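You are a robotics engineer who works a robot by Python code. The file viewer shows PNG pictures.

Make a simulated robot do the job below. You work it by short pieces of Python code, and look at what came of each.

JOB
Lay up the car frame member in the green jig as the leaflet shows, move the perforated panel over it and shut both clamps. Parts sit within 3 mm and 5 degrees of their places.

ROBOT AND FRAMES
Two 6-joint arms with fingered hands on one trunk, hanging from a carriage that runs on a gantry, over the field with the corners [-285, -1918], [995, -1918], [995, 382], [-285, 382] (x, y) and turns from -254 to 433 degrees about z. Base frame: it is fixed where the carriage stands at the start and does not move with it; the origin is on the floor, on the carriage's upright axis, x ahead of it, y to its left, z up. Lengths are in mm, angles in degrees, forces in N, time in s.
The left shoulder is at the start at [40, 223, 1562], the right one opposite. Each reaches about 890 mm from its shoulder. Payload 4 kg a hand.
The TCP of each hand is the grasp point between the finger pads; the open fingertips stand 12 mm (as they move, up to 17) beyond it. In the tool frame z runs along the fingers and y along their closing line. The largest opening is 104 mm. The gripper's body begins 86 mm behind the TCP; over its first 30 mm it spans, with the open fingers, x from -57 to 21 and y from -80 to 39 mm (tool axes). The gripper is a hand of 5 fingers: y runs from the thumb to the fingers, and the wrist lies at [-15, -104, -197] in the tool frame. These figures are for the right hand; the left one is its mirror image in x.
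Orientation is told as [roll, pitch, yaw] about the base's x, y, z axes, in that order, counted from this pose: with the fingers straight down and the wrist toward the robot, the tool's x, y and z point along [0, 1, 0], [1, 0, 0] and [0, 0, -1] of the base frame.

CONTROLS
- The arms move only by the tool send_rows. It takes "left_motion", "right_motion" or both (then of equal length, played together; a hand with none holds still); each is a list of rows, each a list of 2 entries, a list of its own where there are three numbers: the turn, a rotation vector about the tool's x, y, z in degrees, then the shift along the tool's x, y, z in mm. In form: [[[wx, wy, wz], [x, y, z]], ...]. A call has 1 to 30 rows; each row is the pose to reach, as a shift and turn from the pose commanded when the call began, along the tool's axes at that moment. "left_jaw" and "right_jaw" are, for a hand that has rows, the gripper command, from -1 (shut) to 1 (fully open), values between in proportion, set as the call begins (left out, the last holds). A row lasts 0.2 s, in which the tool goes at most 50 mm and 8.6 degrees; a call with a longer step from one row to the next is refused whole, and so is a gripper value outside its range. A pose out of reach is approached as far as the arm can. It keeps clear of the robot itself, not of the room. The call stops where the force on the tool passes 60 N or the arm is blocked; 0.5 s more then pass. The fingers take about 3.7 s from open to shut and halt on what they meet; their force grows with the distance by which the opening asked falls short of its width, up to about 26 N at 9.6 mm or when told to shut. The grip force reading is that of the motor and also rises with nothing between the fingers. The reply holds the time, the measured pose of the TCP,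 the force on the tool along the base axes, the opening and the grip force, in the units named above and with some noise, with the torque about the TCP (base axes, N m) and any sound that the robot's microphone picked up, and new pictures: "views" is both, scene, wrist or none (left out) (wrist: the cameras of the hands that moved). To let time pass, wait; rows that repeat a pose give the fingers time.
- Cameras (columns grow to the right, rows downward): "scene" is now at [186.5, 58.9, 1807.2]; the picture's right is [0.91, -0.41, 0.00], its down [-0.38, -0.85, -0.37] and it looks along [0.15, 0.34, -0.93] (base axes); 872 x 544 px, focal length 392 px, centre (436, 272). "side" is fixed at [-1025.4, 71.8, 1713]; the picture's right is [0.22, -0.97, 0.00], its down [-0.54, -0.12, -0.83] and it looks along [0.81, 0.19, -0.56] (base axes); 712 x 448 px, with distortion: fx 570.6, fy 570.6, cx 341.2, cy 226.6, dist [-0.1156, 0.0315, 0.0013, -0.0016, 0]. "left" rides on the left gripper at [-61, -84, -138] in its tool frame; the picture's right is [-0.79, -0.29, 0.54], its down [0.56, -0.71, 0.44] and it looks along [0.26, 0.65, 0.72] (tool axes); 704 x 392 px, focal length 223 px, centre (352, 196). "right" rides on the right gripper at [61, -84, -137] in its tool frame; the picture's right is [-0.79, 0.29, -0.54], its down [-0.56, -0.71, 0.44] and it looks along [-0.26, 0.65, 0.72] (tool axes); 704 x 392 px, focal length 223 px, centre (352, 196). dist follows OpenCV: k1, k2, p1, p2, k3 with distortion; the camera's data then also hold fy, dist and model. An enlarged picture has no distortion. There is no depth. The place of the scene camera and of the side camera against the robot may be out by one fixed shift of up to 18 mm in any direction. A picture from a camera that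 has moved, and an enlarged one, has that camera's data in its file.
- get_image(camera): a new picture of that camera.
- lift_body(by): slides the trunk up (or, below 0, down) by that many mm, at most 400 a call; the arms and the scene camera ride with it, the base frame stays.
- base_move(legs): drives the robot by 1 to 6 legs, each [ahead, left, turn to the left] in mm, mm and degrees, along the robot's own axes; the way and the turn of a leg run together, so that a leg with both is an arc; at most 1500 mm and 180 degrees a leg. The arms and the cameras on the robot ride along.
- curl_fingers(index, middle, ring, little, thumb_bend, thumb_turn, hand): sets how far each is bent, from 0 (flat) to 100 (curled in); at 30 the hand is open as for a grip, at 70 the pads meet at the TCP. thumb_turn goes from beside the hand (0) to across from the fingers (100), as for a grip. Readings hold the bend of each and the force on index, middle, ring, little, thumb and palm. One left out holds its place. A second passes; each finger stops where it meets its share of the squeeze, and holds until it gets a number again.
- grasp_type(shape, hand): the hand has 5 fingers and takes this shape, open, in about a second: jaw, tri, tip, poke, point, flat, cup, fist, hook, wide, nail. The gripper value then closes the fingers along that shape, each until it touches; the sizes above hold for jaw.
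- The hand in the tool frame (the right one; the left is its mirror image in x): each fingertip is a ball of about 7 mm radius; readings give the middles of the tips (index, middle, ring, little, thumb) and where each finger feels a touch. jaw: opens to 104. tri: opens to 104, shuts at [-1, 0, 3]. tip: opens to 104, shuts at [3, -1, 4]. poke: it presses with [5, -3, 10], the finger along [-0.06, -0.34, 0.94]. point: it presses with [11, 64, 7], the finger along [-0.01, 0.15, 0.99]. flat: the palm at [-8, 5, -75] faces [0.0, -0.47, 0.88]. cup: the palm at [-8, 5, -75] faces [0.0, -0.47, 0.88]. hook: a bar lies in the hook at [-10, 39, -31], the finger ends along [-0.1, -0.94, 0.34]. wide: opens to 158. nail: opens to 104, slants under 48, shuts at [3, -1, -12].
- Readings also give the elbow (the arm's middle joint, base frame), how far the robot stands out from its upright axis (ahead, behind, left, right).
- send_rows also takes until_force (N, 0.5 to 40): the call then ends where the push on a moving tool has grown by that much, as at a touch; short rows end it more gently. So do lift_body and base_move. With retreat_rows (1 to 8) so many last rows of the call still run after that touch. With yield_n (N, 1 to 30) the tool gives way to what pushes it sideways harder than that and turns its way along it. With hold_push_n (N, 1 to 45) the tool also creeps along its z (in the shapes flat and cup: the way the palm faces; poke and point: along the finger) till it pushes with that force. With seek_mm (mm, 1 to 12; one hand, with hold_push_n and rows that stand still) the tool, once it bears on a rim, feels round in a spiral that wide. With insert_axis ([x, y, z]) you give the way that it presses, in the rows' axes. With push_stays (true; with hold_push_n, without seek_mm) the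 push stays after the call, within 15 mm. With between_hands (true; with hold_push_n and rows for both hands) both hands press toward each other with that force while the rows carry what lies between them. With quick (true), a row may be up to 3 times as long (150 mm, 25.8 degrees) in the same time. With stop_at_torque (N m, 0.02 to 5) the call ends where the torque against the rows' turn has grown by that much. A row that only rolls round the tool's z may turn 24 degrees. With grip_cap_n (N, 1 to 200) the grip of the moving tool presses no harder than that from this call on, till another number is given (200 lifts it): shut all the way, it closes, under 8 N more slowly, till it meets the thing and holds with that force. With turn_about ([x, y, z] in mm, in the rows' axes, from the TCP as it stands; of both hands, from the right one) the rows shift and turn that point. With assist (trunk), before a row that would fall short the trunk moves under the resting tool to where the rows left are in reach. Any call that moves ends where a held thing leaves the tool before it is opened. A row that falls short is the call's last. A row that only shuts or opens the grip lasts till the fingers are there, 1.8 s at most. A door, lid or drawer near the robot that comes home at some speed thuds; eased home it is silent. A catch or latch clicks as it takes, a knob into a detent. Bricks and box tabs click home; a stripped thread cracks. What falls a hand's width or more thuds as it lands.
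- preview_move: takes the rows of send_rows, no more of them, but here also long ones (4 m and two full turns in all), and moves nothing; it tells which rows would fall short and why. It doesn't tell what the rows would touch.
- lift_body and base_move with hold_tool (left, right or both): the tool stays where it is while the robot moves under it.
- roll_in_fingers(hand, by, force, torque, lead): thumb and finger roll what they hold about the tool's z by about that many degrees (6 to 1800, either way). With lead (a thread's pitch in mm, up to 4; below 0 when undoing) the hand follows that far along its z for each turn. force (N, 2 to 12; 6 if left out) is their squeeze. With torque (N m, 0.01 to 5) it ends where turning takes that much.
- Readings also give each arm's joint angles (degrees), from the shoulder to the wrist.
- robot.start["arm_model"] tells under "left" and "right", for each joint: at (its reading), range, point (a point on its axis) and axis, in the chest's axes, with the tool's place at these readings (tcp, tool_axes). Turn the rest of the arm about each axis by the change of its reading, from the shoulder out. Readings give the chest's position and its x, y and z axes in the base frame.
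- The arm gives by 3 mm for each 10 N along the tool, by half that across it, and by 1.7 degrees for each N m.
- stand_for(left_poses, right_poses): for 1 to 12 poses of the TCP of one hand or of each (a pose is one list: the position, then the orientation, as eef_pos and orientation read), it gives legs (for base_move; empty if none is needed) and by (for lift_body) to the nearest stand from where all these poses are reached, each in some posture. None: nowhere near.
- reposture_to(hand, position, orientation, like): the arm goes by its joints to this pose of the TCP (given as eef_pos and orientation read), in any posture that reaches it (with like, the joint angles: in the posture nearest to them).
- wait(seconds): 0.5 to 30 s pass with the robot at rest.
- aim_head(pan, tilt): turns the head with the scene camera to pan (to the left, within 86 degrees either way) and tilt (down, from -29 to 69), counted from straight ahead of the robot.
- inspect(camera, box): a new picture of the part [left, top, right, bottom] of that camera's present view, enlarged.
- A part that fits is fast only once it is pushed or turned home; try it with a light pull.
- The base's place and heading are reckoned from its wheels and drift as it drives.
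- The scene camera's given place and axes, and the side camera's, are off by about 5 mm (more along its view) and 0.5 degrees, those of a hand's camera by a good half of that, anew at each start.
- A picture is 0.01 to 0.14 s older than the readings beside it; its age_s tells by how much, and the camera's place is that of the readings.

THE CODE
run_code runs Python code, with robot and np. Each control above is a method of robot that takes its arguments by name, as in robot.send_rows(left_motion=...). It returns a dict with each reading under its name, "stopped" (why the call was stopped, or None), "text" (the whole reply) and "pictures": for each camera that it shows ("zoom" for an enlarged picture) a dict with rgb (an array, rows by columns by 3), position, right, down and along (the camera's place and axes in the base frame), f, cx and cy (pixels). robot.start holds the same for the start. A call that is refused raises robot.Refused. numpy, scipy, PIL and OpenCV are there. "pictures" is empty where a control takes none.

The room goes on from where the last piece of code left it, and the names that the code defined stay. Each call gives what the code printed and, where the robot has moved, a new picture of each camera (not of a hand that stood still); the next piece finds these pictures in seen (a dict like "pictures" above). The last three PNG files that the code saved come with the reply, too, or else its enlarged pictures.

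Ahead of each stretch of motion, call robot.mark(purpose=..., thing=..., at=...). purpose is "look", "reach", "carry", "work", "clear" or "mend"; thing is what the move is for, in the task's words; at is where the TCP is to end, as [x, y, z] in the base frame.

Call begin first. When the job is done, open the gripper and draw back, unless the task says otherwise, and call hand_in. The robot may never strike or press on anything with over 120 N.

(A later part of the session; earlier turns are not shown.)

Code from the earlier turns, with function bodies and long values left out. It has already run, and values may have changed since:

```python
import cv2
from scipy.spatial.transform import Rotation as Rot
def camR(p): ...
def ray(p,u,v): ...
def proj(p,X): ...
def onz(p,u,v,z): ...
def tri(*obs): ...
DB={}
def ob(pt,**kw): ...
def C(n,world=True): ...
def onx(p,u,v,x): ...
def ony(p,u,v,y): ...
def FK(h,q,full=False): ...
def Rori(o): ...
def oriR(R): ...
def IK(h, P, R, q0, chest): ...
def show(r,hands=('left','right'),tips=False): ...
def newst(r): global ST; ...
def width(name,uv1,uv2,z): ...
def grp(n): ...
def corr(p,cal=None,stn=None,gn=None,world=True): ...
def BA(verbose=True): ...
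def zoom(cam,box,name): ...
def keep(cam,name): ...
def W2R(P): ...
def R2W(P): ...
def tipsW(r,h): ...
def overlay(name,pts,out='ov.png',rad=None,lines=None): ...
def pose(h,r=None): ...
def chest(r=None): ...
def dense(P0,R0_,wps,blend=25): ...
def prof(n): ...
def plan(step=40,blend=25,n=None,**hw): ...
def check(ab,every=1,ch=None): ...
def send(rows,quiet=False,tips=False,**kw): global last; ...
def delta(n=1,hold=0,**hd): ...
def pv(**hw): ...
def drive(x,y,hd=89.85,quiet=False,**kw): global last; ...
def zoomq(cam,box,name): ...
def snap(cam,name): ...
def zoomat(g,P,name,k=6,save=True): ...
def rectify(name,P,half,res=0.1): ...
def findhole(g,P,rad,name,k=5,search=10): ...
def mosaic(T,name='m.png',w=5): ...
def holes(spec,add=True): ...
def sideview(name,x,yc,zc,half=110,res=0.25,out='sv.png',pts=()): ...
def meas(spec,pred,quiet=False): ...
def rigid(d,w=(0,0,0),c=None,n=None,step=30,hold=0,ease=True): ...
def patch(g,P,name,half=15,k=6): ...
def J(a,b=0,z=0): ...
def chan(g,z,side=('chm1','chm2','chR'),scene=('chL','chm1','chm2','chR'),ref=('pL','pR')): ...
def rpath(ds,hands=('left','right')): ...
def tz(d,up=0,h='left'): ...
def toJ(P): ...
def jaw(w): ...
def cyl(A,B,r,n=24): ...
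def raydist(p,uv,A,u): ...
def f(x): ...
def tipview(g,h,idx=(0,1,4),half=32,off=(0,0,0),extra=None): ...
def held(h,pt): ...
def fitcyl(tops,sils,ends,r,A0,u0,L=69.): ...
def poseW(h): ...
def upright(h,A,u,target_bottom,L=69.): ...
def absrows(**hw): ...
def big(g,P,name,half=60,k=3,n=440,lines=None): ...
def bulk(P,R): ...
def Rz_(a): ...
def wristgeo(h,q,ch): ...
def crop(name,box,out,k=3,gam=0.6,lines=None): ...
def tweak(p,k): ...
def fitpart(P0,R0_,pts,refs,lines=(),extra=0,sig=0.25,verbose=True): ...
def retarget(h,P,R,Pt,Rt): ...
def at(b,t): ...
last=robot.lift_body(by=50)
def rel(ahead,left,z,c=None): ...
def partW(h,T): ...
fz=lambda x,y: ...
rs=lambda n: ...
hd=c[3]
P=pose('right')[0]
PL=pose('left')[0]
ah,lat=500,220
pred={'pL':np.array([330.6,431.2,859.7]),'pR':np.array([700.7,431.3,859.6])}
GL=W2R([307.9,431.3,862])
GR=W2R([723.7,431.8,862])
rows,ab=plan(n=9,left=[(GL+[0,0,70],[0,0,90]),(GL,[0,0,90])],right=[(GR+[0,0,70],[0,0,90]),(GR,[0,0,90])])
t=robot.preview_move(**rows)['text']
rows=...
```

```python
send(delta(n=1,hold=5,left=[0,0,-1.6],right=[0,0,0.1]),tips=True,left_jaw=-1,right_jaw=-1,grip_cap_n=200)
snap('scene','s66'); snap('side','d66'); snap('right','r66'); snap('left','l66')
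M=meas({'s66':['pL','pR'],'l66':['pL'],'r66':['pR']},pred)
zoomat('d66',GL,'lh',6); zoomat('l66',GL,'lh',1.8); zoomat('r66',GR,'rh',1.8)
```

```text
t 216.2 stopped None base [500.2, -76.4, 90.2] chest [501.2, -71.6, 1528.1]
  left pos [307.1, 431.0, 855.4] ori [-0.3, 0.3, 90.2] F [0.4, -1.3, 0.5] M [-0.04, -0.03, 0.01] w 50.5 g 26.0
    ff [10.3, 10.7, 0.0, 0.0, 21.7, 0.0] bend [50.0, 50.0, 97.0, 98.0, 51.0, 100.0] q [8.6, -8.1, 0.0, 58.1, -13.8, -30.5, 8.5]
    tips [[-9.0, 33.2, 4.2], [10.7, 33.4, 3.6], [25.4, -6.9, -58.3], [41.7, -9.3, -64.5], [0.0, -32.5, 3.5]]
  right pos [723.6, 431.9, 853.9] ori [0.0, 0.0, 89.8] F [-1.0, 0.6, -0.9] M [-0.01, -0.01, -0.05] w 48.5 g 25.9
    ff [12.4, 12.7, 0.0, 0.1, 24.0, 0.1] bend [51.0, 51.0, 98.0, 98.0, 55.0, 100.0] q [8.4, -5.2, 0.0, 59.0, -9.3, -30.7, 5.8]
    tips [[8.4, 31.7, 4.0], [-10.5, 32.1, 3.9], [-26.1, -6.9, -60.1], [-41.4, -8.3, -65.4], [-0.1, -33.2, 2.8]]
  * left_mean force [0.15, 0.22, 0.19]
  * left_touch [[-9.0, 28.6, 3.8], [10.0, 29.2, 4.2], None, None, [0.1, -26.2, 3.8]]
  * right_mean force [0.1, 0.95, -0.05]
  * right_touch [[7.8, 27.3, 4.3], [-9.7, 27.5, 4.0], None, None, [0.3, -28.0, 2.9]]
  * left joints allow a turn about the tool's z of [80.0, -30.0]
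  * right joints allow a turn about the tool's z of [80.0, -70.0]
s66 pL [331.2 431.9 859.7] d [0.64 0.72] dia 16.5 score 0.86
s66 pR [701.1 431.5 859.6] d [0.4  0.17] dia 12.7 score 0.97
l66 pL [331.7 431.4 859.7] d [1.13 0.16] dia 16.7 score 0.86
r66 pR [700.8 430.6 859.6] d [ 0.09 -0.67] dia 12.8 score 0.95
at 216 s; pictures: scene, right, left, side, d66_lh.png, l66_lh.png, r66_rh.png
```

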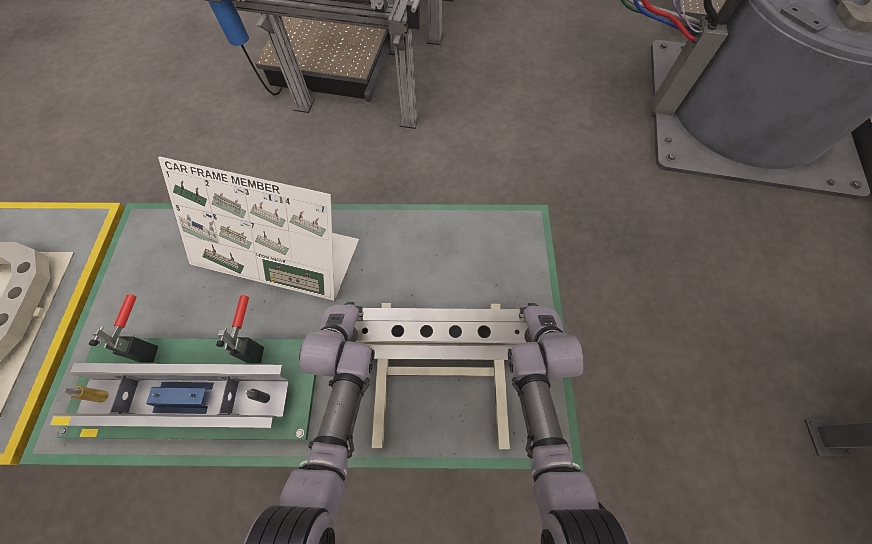

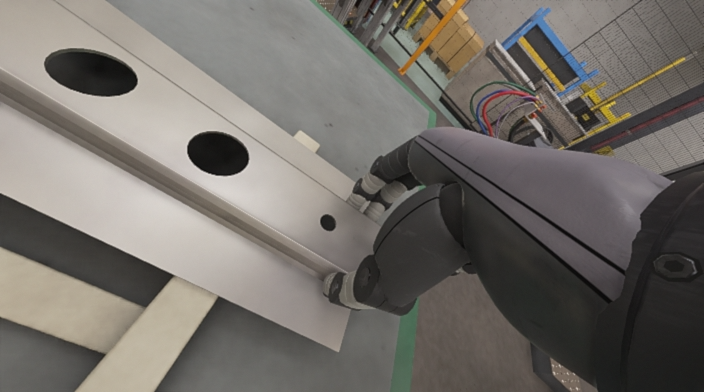

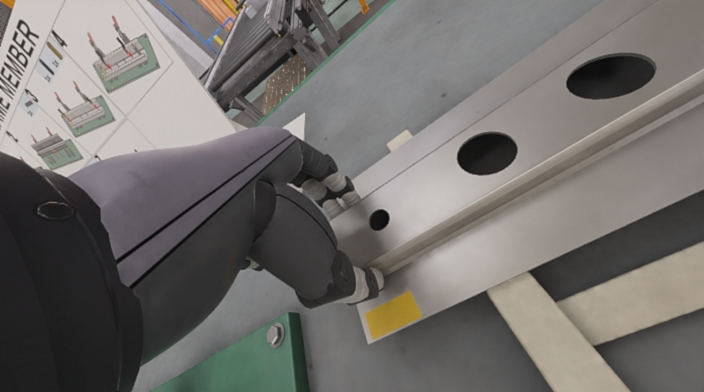

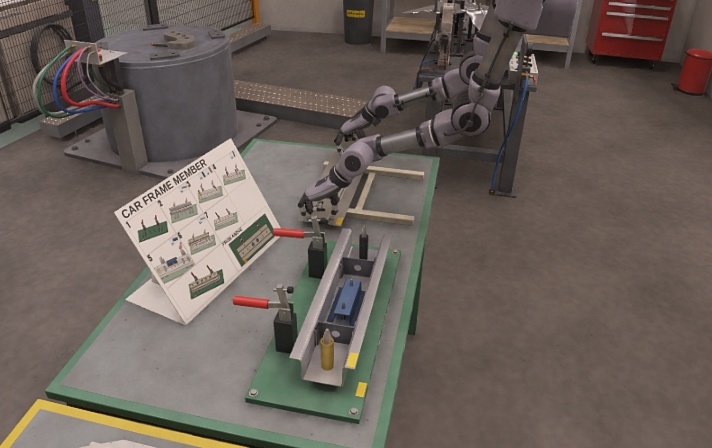

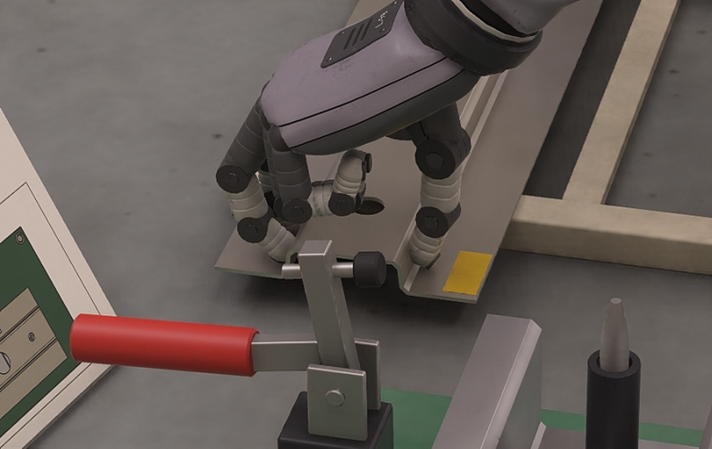

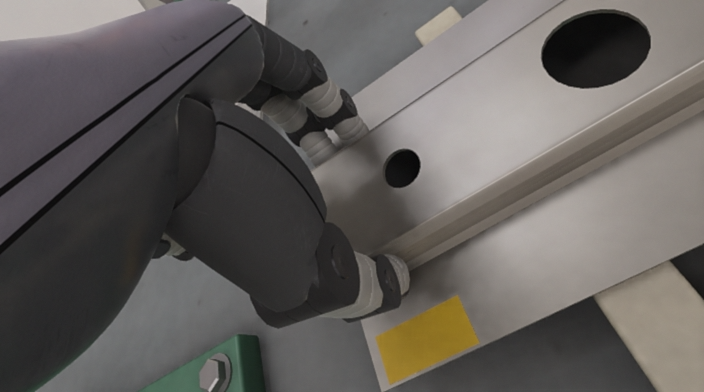

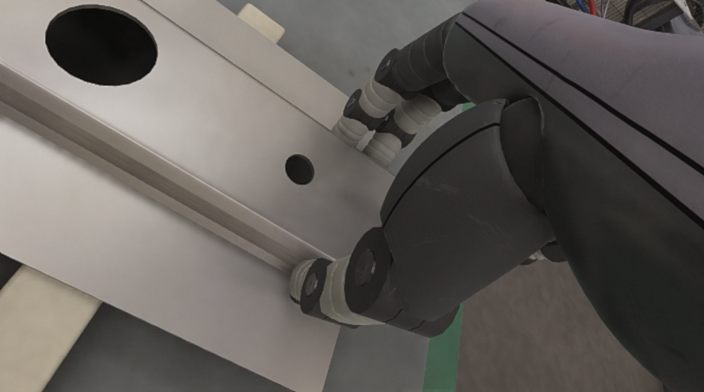

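```python
PN_tool={}
for h,n in(('left','pL'),('right','pR')):
    Pw,Rw=poseW(h); PN_tool[n]=Rw.T@(pred[n]-Pw)
def uvfull(g,n):
    X=M[g,n][0]; return proj(C(g),X)[0]
uv0={'pL':uvfull('l66','pL'),'pR':uvfull('r66','pR')}
def pcheck(i,scene=True):
    global M,pr
    pr={'pL':held('left',PN_tool['pL']),'pR':held('right',PN_tool['pR'])}
    for cam,k in(('scene','s'),('side','d'),('right','r'),('left','l')): snap(cam,f'{k}{i}')
    T=[]
    for g,n in((f'l{i}','pL'),(f'r{i}','pR'),(f's{i}','pL'),(f's{i}','pR')): T.append(patch(g,pr[n],n,half=15,k=5))
    mosaic(T,'m.png',4); print({k:v.round(1) for k,v in pr.items()})
robot.mark(purpose='carry',thing='perforated panel',at=J(208,0,930).tolist())
send(rigid([-3,0,22],n=4),tips=True)
pcheck(67); zoomat('d67',pr['pL'],'lh',6)
```

```text
t 218.1 stopped None base [500.2, -76.4, 90.2] chest [501.1, -72.0, 1528.1]
  left pos [305.0, 431.8, 877.7] ori [-0.3, 0.3, 90.3] F [-2.0, 0.5, -4.5] M [-0.03, -0.02, 0.03] w 45.1 g 25.8
    ff [11.8, 12.0, 0.0, 0.0, 24.0, 0.0] bend [50.0, 50.0, 100.0, 100.0, 57.0, 100.0] q [6.8, -8.4, 0.0, 65.2, -12.3, -35.7, 6.3]
    tips [[-8.4, 32.4, 4.1], [10.3, 33.8, 4.2], [27.5, -4.7, -65.9], [42.1, -7.0, -70.3], [0.8, -31.6, 2.5]]
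  right pos [720.7, 431.9, 876.7] ori [0.0, 0.1, 90.1] F [2.7, 0.2, -4.1] M [0.02, -0.01, -0.07] w 44.8 g 26.3
    ff [11.2, 12.8, 0.1, 0.0, 24.2, 0.1] bend [51.0, 51.0, 100.0, 100.0, 57.0, 100.0] q [6.6, -5.9, 0.0, 66.1, -8.7, -36.0, 4.0]
    tips [[8.4, 31.7, 4.0], [-10.5, 32.1, 3.9], [-27.8, -4.8, -65.3], [-42.6, -7.7, -70.9], [-0.1, -33.2, 2.8]]
  * left_touch [[-7.9, 28.8, 5.2], [10.6, 28.9, 4.1], None, None, [0.6, -27.4, 3.8]]
  * right_touch [[8.1, 28.1, 4.4], [-10.2, 28.0, 5.0], None, None, [-0.5, -29.3, 4.1]]
  * left joints allow a turn about the tool's z of [90.0, -20.0]
  * right joints allow a turn about the tool's z of [40.0, -80.0]
{'pL': array([328.5, 432. , 882. ]), 'pR': array([697.8, 431.2, 882.4])}
at 218 s; pictures: scene, right, left, side, m.png, d67_lh.png
```

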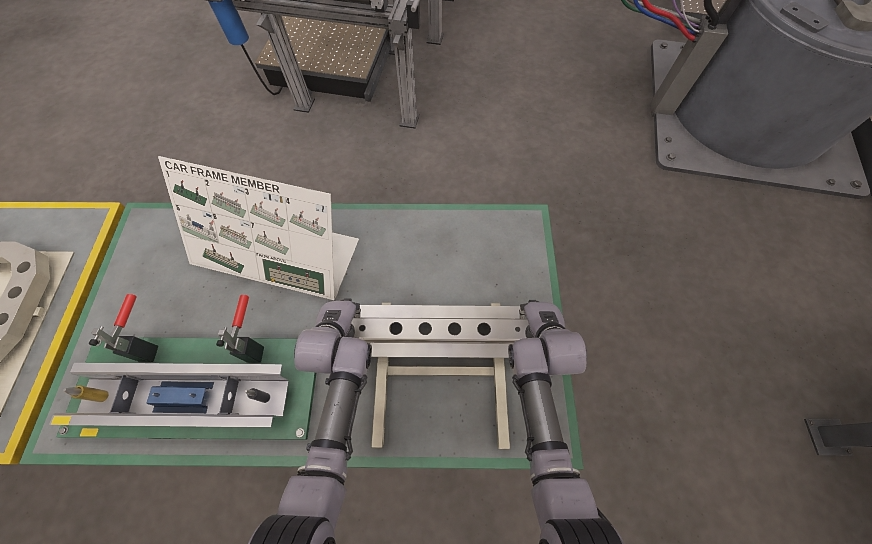

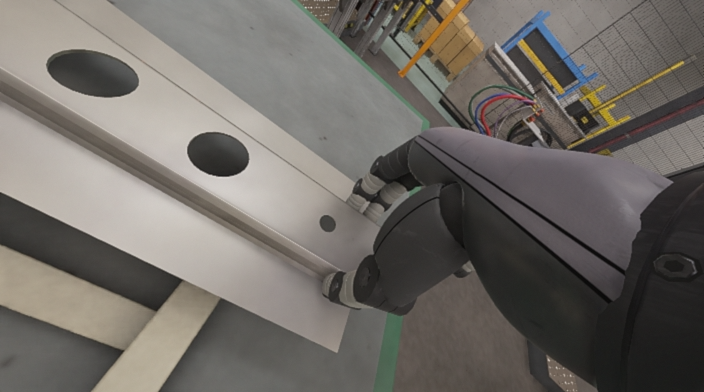

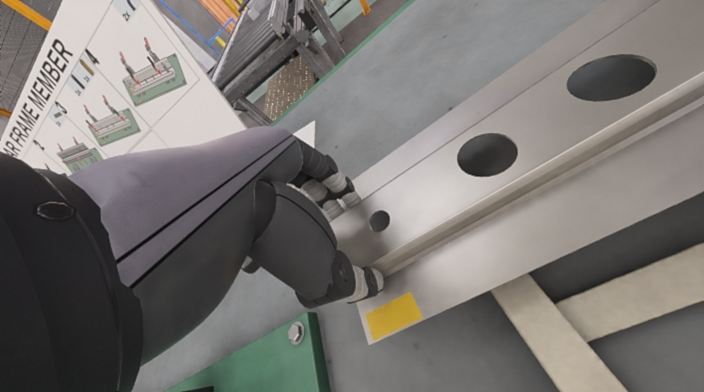

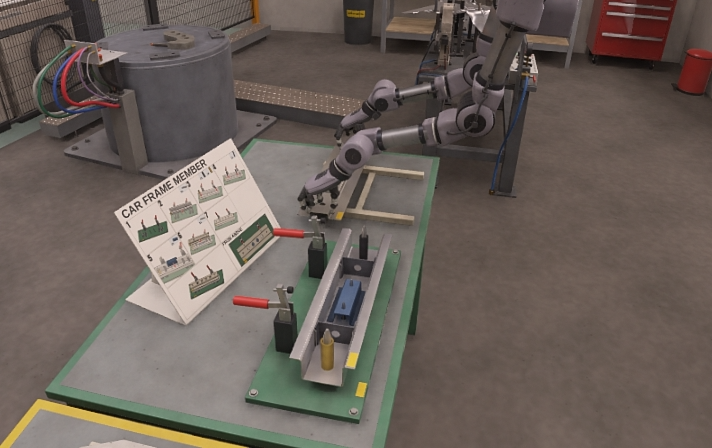

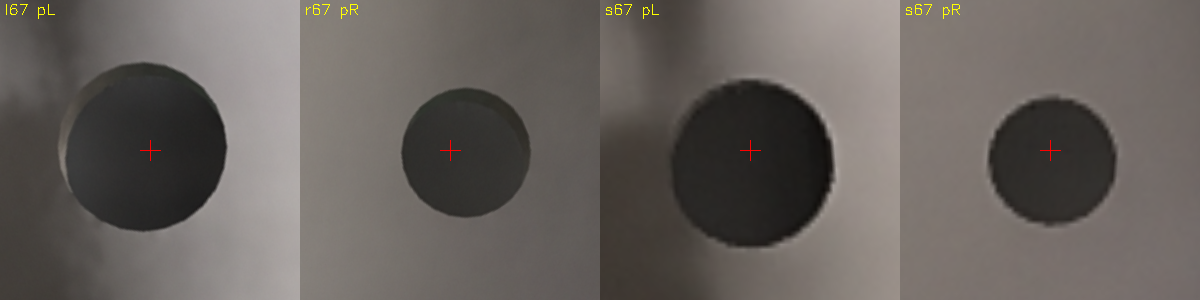

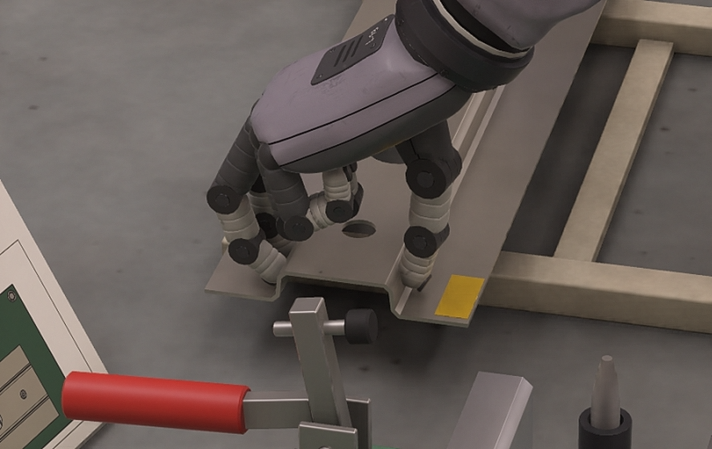

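```python
def trk(g0,g1,cs):
    out=[]
    a=cv2.resize(DB[g0]['rgb'].mean(2).astype(np.float32),None,fx=4,fy=4,interpolation=cv2.INTER_CUBIC); b=cv2.resize(DB[g1]['rgb'].mean(2).astype(np.float32),None,fx=4,fy=4,interpolation=cv2.INTER_CUBIC)
    ga=lambda x:np.hypot(cv2.Sobel(x,cv2.CV_32F,1,0,ksize=5),cv2.Sobel(x,cv2.CV_32F,0,1,ksize=5))
    a,b=ga(a),ga(b)
    for u,v,r in cs:
        T=a[4*(v-r):4*(v+r),4*(u-r):4*(u+r)]; m=cv2.matchTemplate(b[4*(v-r-8):4*(v+r+8),4*(u-r-8):4*(u+r+8)],T,cv2.TM_CCOEFF_NORMED); _,sc_,_,loc=cv2.minMaxLoc(m); out.append((loc[0]/4-8,loc[1]/4-8,round(sc_,2)))
    return out
LC=[(380,220,15),(488,153,34),(405,312,16)]; RC=[(328,222,12),(218,153,34)]
def slip(i): print('L',trk('l66',f'l{i}',LC),'R',trk('r66',f'r{i}',RC))
for g,X in(('l66',pred['pL']),('l66',pred['pL']+[80,0,0]),('r66',pred['pR']),('r66',pred['pR']-[80,0,0])): print('per mm down',(proj(C(g),X-[0,0,1])-proj(C(g),X))[0])
slip(67)
rows=rigid([-12,0,73],n=5); t=robot.preview_move(**rows)['text']; assert t.startswith('every'),t
send(rows,tips=True)
pcheck(68); slip(68); zoomat('d68',pr['pL'],'lh',6)
```

```text
per mm down [0.62 0.49]
per mm down [0.17 0.91]
per mm down [-0.66  0.51]
per mm down [-0.19  0.95]
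L [(0.5, 1.25, 0.93), (0.25, 1.5, 0.93), (0.25, 1.0, 0.96)] R [(-0.5, 1.0, 0.92), (0.0, 0.75, 0.96)]
t 219.5 stopped None base [500.2, -76.4, 90.2] chest [501.2, -72.2, 1528.1]
  left pos [293.3, 428.6, 950.7] ori [-0.3, 0.5, 90.3] F [-2.4, -1.0, -5.1] M [0.0, 0.03, 0.1] w 45.1 g 25.9
    ff [11.7, 12.0, 0.0, 0.0, 24.1, 0.0] bend [50.0, 50.0, 100.0, 100.0, 57.0, 100.0] q [3.2, -8.8, 0.0, 84.5, -9.4, -51.1, 1.5]
    tips [[-8.4, 32.4, 4.1], [10.3, 33.8, 4.2], [27.5, -4.7, -65.9], [42.1, -7.0, -70.3], [0.3, -31.9, 3.3]]
  right pos [709.2, 431.1, 950.7] ori [-0.1, 0.1, 90.1] F [2.6, -0.1, -5.6] M [0.02, -0.06, -0.09] w 45.1 g 25.8
    ff [11.3, 12.9, 0.0, 0.0, 24.4, 0.1] bend [51.0, 51.0, 100.0, 100.0, 57.0, 100.0] q [3.4, -8.9, 0.0, 84.2, -9.6, -50.7, 1.1]
    tips [[8.4, 31.7, 4.0], [-10.5, 32.1, 3.9], [-27.8, -4.8, -65.3], [-42.6, -7.7, -70.9], [-1.6, -32.9, 2.7]]
  * left_touch [[-8.0, 29.5, 5.5], [9.8, 29.0, 3.9], None, None, [0.3, -27.6, 3.5]]
  * right_touch [[8.9, 27.4, 4.2], [-10.0, 27.9, 4.7], None, None, [-0.9, -28.9, 3.6]]
  * left joints allow a turn about the tool's z of [130.0, -10.0]
  * right joints allow a turn about the tool's z of [10.0, -120.0]
{'pL': array([316.8, 428.9, 955. ]), 'pR': array([686.3, 430.4, 956.4])}
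L [(0.5, 1.0, 0.76), (-0.25, 1.5, 0.89), (0.25, 0.75, 0.82)] R [(-0.25, 1.0, 0.69), (0.0, 1.5, 0.87)]
at 219 s; pictures: scene, right, left, side, m.png, d68_lh.png
```

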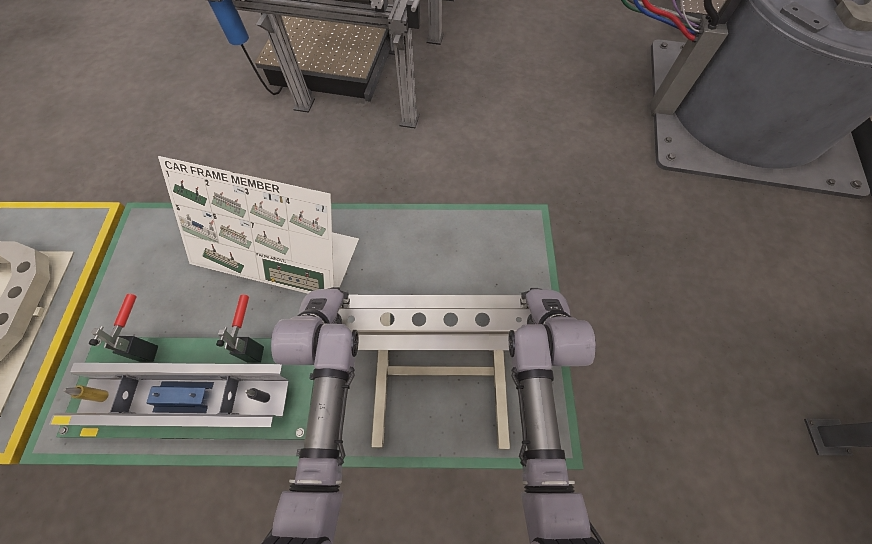

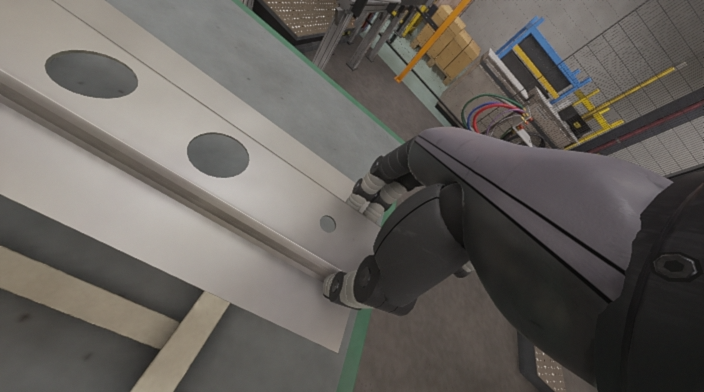

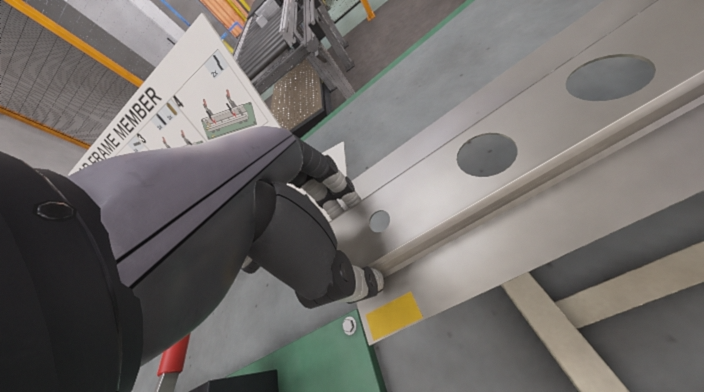

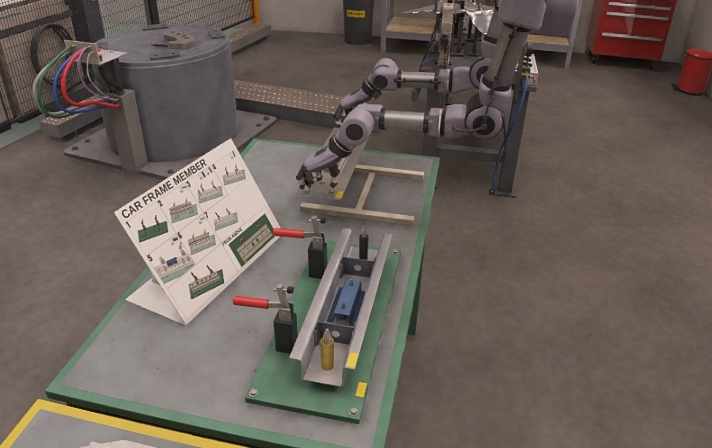

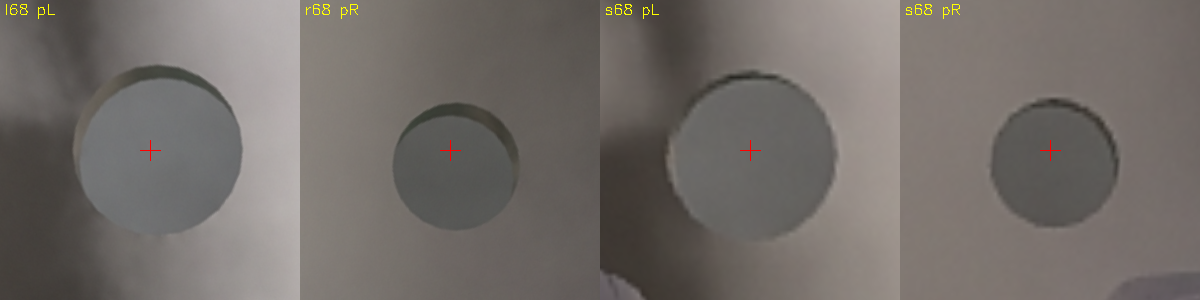

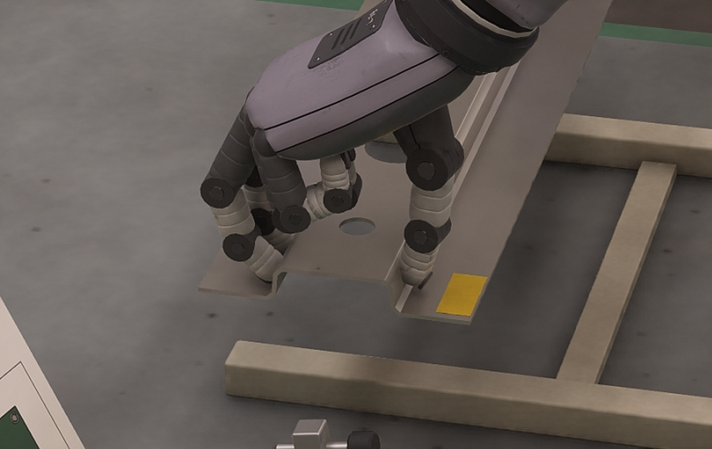

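```python
last=robot.lift_body(by=95); show(last)
assert min(last['left_eef_pos'][2],last['right_eef_pos'][2])>1038 and last['left_ft_force'][2]<-3 and last['right_ft_force'][2]<-3
drive(-64,-234,90)
pcheck(69); slip(69); zoomat('d69',pr['pL']-[0,0,40],'lh',3)
```

```text
t 221.2 stopped None base [500.2, -76.4, 90.2] chest [501.2, -71.9, 1623.4]
  left pos [293.9, 429.0, 1045.2] ori [-0.2, 0.3, 90.3] F [-3.3, -0.3, -5.5] M [-0.01, -0.01, 0.09] w 45.1 g 26.2
    ff [11.8, 11.9, 0.0, 0.1, 23.7, 0.0] bend [50.0, 50.0, 100.0, 100.0, 57.0, 100.0] q [3.2, -8.8, 0.0, 84.4, -9.4, -51.0, 1.4]
  right pos [709.0, 431.2, 1045.3] ori [-0.2, 0.1, 90.3] F [3.8, -0.4, -5.4] M [0.02, -0.03, -0.02] w 44.6 g 25.6
    ff [11.5, 13.0, 0.1, 0.1, 24.8, 0.1] bend [51.0, 51.0, 100.0, 100.0, 57.0, 100.0] q [3.5, -8.9, 0.0, 83.8, -9.5, -50.5, 1.0]
  * left_touch [[-8.4, 29.1, 4.9], [9.5, 28.9, 3.5], None, None, [0.3, -27.5, 3.9]]
  * right_touch [[8.5, 28.0, 4.0], [-9.7, 27.6, 3.5], None, None, [-0.4, -29.7, 3.5]]
t 224.8 stopped None base [-68.3, -222.3, 89.0] chest [-71.3, -226.0, 1623.7]
  left pos [-267.9, 279.2, 1046.5] ori [-0.2, 0.4, 88.8] F [-3.3, -0.3, -5.1] M [-0.03, -0.03, 0.09] w 45.1 g 25.7
    ff [11.7, 11.9, 0.1, 0.0, 23.8, 0.1] bend [50.0, 50.0, 100.0, 100.0, 57.0, 100.0] q [3.3, -8.8, 0.0, 84.3, -9.4, -51.0, 1.4]
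  right pos [147.9, 271.0, 1045.6] ori [0.0, 0.1, 88.8] F [3.3, 0.2, -5.2] M [0.02, -0.04, -0.02] w 44.6 g 26.3
    ff [11.5, 13.0, 0.1, 0.0, 24.8, 0.1] bend [51.0, 51.0, 100.0, 100.0, 57.0, 100.0] q [3.5, -8.8, 0.0, 83.9, -9.5, -50.5, 1.0]
  * left_touch [[-8.2, 28.4, 4.6], [10.7, 28.6, 4.1], None, None, [0.4, -27.2, 4.5]]
  * right_touch [[7.5, 27.8, 3.9], [-9.6, 28.2, 3.3], None, None, [-0.3, -29.9, 3.9]]
{'pL': array([-244.4,  278.8, 1050.8]), 'pR': array([ 125. ,  270.8, 1051.3])}
L [(0.75, 1.0, 0.84), (-0.25, 1.0, 0.65), (-7.75, 4.75, 0.91)] R [(-0.75, 0.75, 0.65), (0.25, 1.0, 0.63)]
at 225 s; pictures: scene, right, left, side, m.png, d69_lh.png
```

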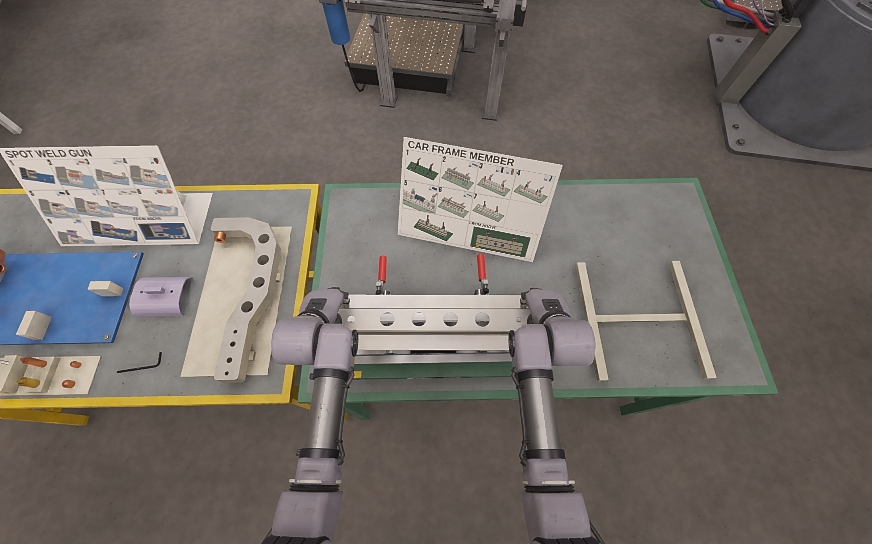

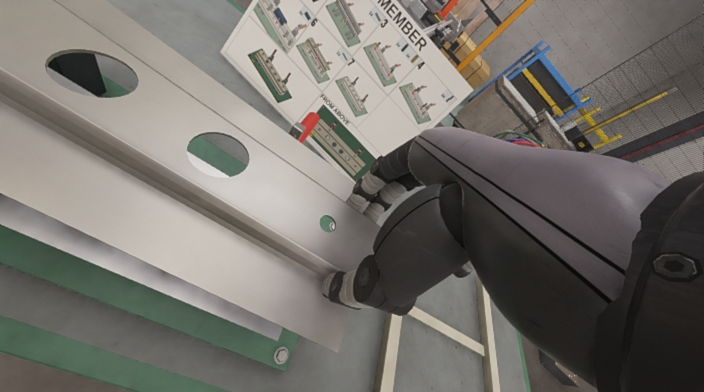

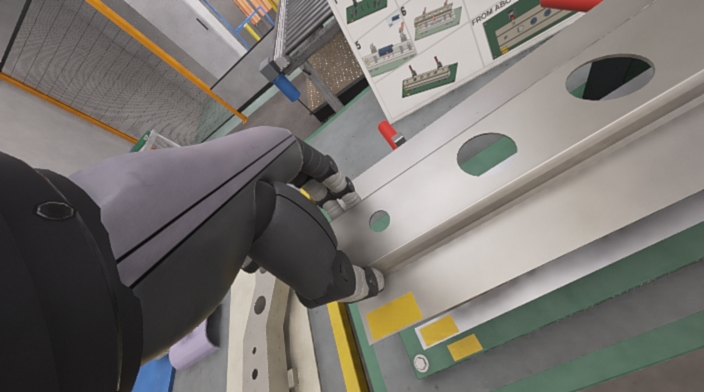

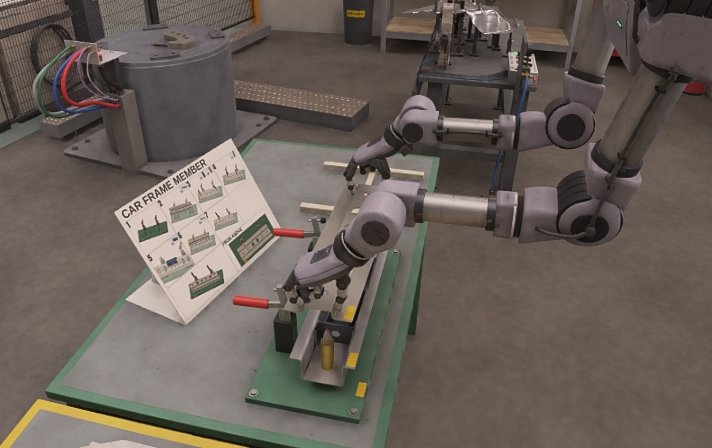

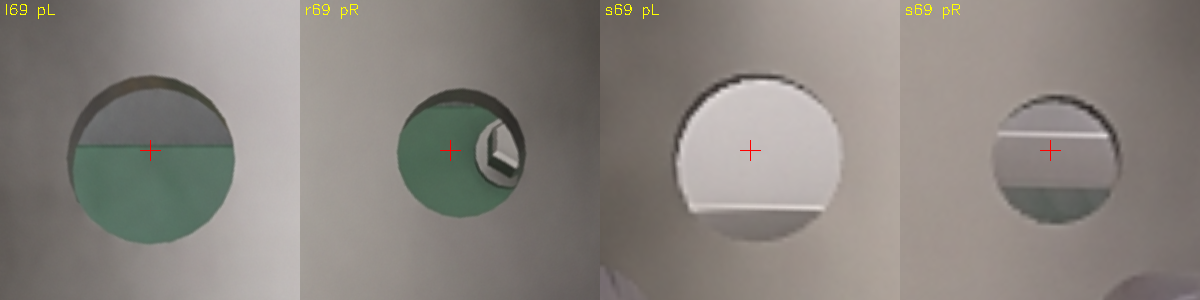

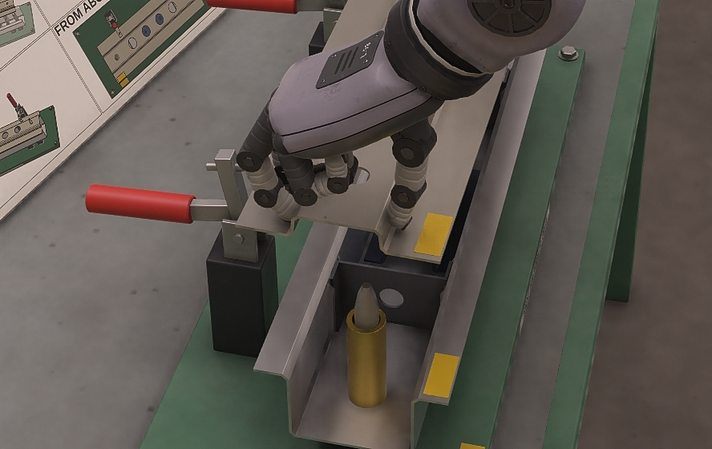

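```python
pa=toJ(onx(C('d61_pend'),340,243,J(130,0,0)[0])); pb=toJ(onx(C('d55_B'),93,73,J(-130,0,0)[0])); print(pa,pb); assert min(pa[1],pb[1])>72
def rig(steps,c):
    out={}
    for h in('left','right'):
        P,R=pose(h); rows=[]
        for d,yaw in steps:
            w=np.radians([0,0,yaw]); Q=Rot.from_rotvec(w).as_matrix()@(P-c)+c+np.array(d,float)
            rows.append([np.degrees(R.T@w).tolist(),(R.T@(Q-P)).tolist()])
        out[h+'_motion']=rows
    return out
cc=W2R([-59.4,273.7,1050])
rows=rig([([-5*f,-2.6*f,-z],1.24*f) for f,z in((.3,6),(.65,18),(.9,36),(1,56),(1,73),(1,81))],cc)
t=robot.preview_move(**rows)['text']; assert t.startswith('every'),t
send(rows)
pcheck(70); zoomat('d70',pr['pL']-[0,0,20],'lh',5)
zoomat('s70',pr['pL']+[60,-30,-20],'lh',5)
```

```text
[ 129.97   84.98 1000.16] [-130.03   85.1  1000.24]
t 226.4 stopped None base [-68.6, -222.4, 89.0] chest [-71.6, -226.1, 1623.7]
  left pos [-274.0, 271.0, 965.9] ori [-0.1, 0.3, 89.7] F [-3.8, 0.8, -5.3] M [-0.06, -0.01, 0.09] w 44.8 g 26.6
    ff [11.8, 11.8, 0.1, 0.0, 23.8, 0.1] bend [50.0, 50.0, 100.0, 100.0, 57.0, 100.0] q [5.5, -6.7, 0.0, 65.8, -11.2, -34.8, 6.8]
  right pos [143.4, 270.7, 966.1] ori [0.0, 0.2, 90.0] F [3.8, 0.0, -5.7] M [0.0, -0.03, -0.09] w 44.6 g 26.3
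    ff [11.5, 12.9, 0.0, 0.0, 24.6, 0.1] bend [51.0, 51.0, 100.0, 100.0, 57.0, 100.0] q [7.3, -7.4, 0.0, 63.9, -9.7, -34.6, 3.3]
  * left_touch [[-8.0, 29.2, 5.3], [10.5, 29.2, 4.2], None, None, [-0.6, -27.4, 3.7]]
  * right_touch [[8.1, 28.2, 3.9], [-10.0, 27.9, 3.9], None, None, [0.2, -29.2, 4.1]]
  * left joints allow a turn about the tool's z of [90.0, -30.0]
  * right joints allow a turn about the tool's z of [30.0, -80.0]
{'pL': array([-250.5,  271. ,  970.1]), 'pR': array([120.5, 270. , 971.8])}
at 226 s; pictures: scene, right, left, side, m.png, d70_lh.png, s70_lh.png
```

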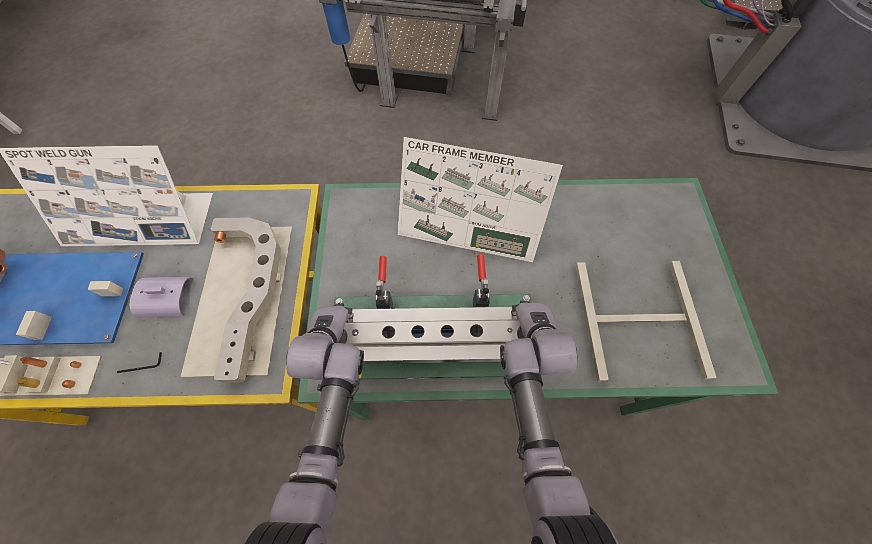

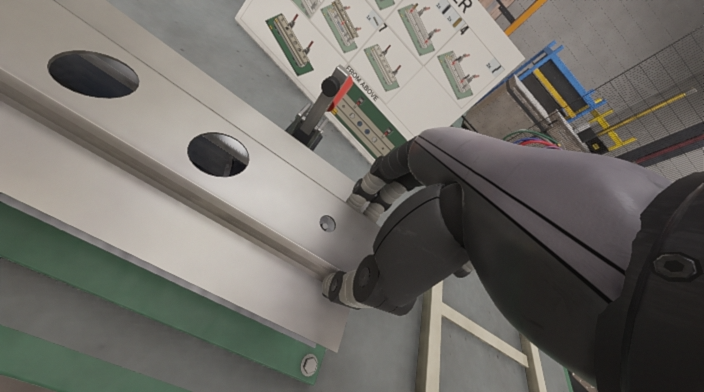

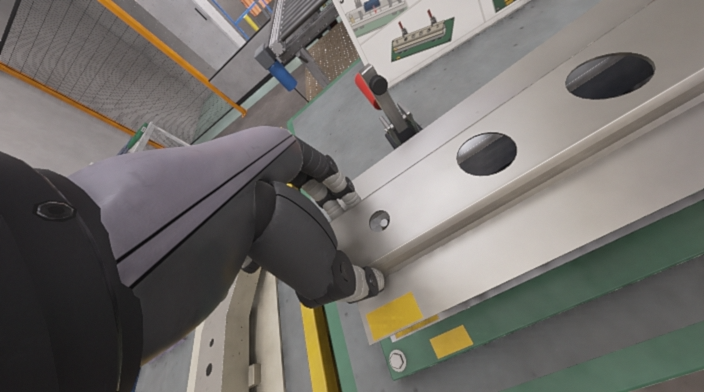

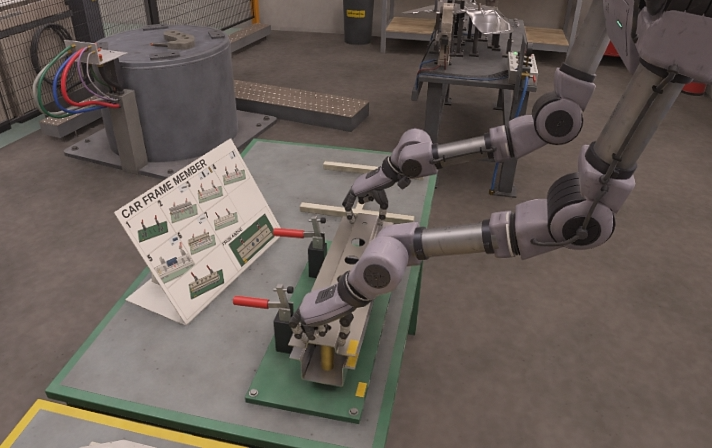

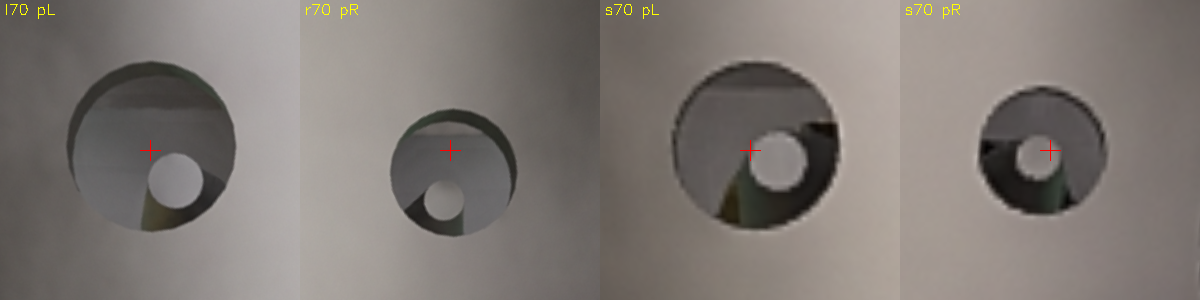

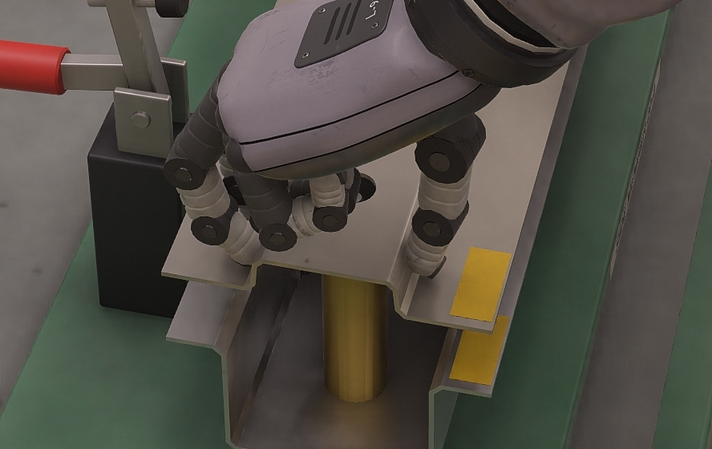

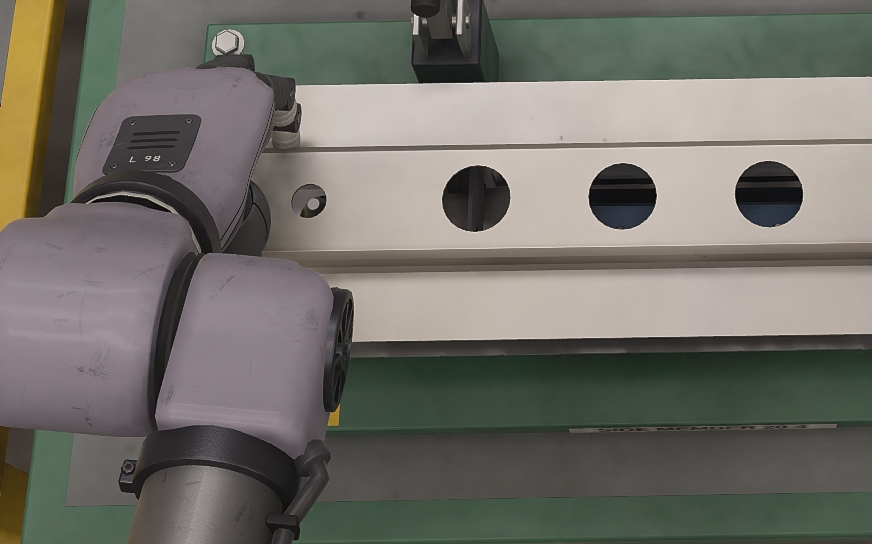

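```python
rows=rig([([0.8,0.8,-z],0.08) for z in(5,10,15,20,25,30,33,35.5,37.5,39)],W2R(J(0,0,960)))
t=robot.preview_move(**rows)['text']; assert t.startswith('every'),t
send(rows,until_force=6)
pcheck(71); zoomat('d71',pr['pL']-[0,0,10],'lh',5)
zoomat('s71',J(0,0,930),'all',3)
```

```text
t 228.6 stopped stopped in row 9 (left hand): the force on the tool changed by as much as was asked; the commanded pose now lies on the row's line, as far along as the tool got base [-68.6, -222.3, 89.0] chest [-71.5, -226.2, 1623.6]
  left pos [-274.4, 272.1, 932.9] ori [-0.2, 0.3, 89.7] F [-2.0, -0.7, -4.3] M [-0.07, 0.02, 0.03] w 44.7 g 26.5
    ff [12.7, 11.8, 0.0, 0.0, 25.1, 0.0] bend [50.0, 50.0, 100.0, 100.0, 57.0, 100.0] q [8.6, -6.1, 0.0, 54.6, -13.3, -26.9, 10.1]
  right pos [143.2, 273.7, 932.4] ori [0.1, 0.3, 90.1] F [2.1, -0.1, -6.1] M [-0.04, -0.03, 0.03] w 44.4 g 26.2
    ff [11.0, 13.1, 0.0, 0.0, 25.1, 0.0] bend [51.0, 51.0, 100.0, 100.0, 57.0, 100.0] q [11.2, -6.5, 0.0, 51.5, -10.9, -26.3, 5.9]
  * left_touch [[-9.6, 28.9, 5.2], [10.5, 29.5, 5.0], None, None, [0.2, -27.6, 4.3]]
  * right_touch [[7.9, 27.6, 4.2], [-9.3, 26.9, 4.1], None, None, [0.8, -29.3, 3.5]]
  * left joints allow a turn about the tool's z of [70.0, 0.0]
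  * right joints allow a turn about the tool's z of [0.0, -60.0]
  * stopped in row 9 (left hand) the force on the tool changed by as much as was asked; the commanded pose now lies on the row's line, as far along as the tool got
{'pL': array([-250.9,  272.1,  937.2]), 'pR': array([120.3, 273. , 938.1])}
at 229 s; pictures: scene, right, left, side, m.png, d71_lh.png, s71_all.png
```

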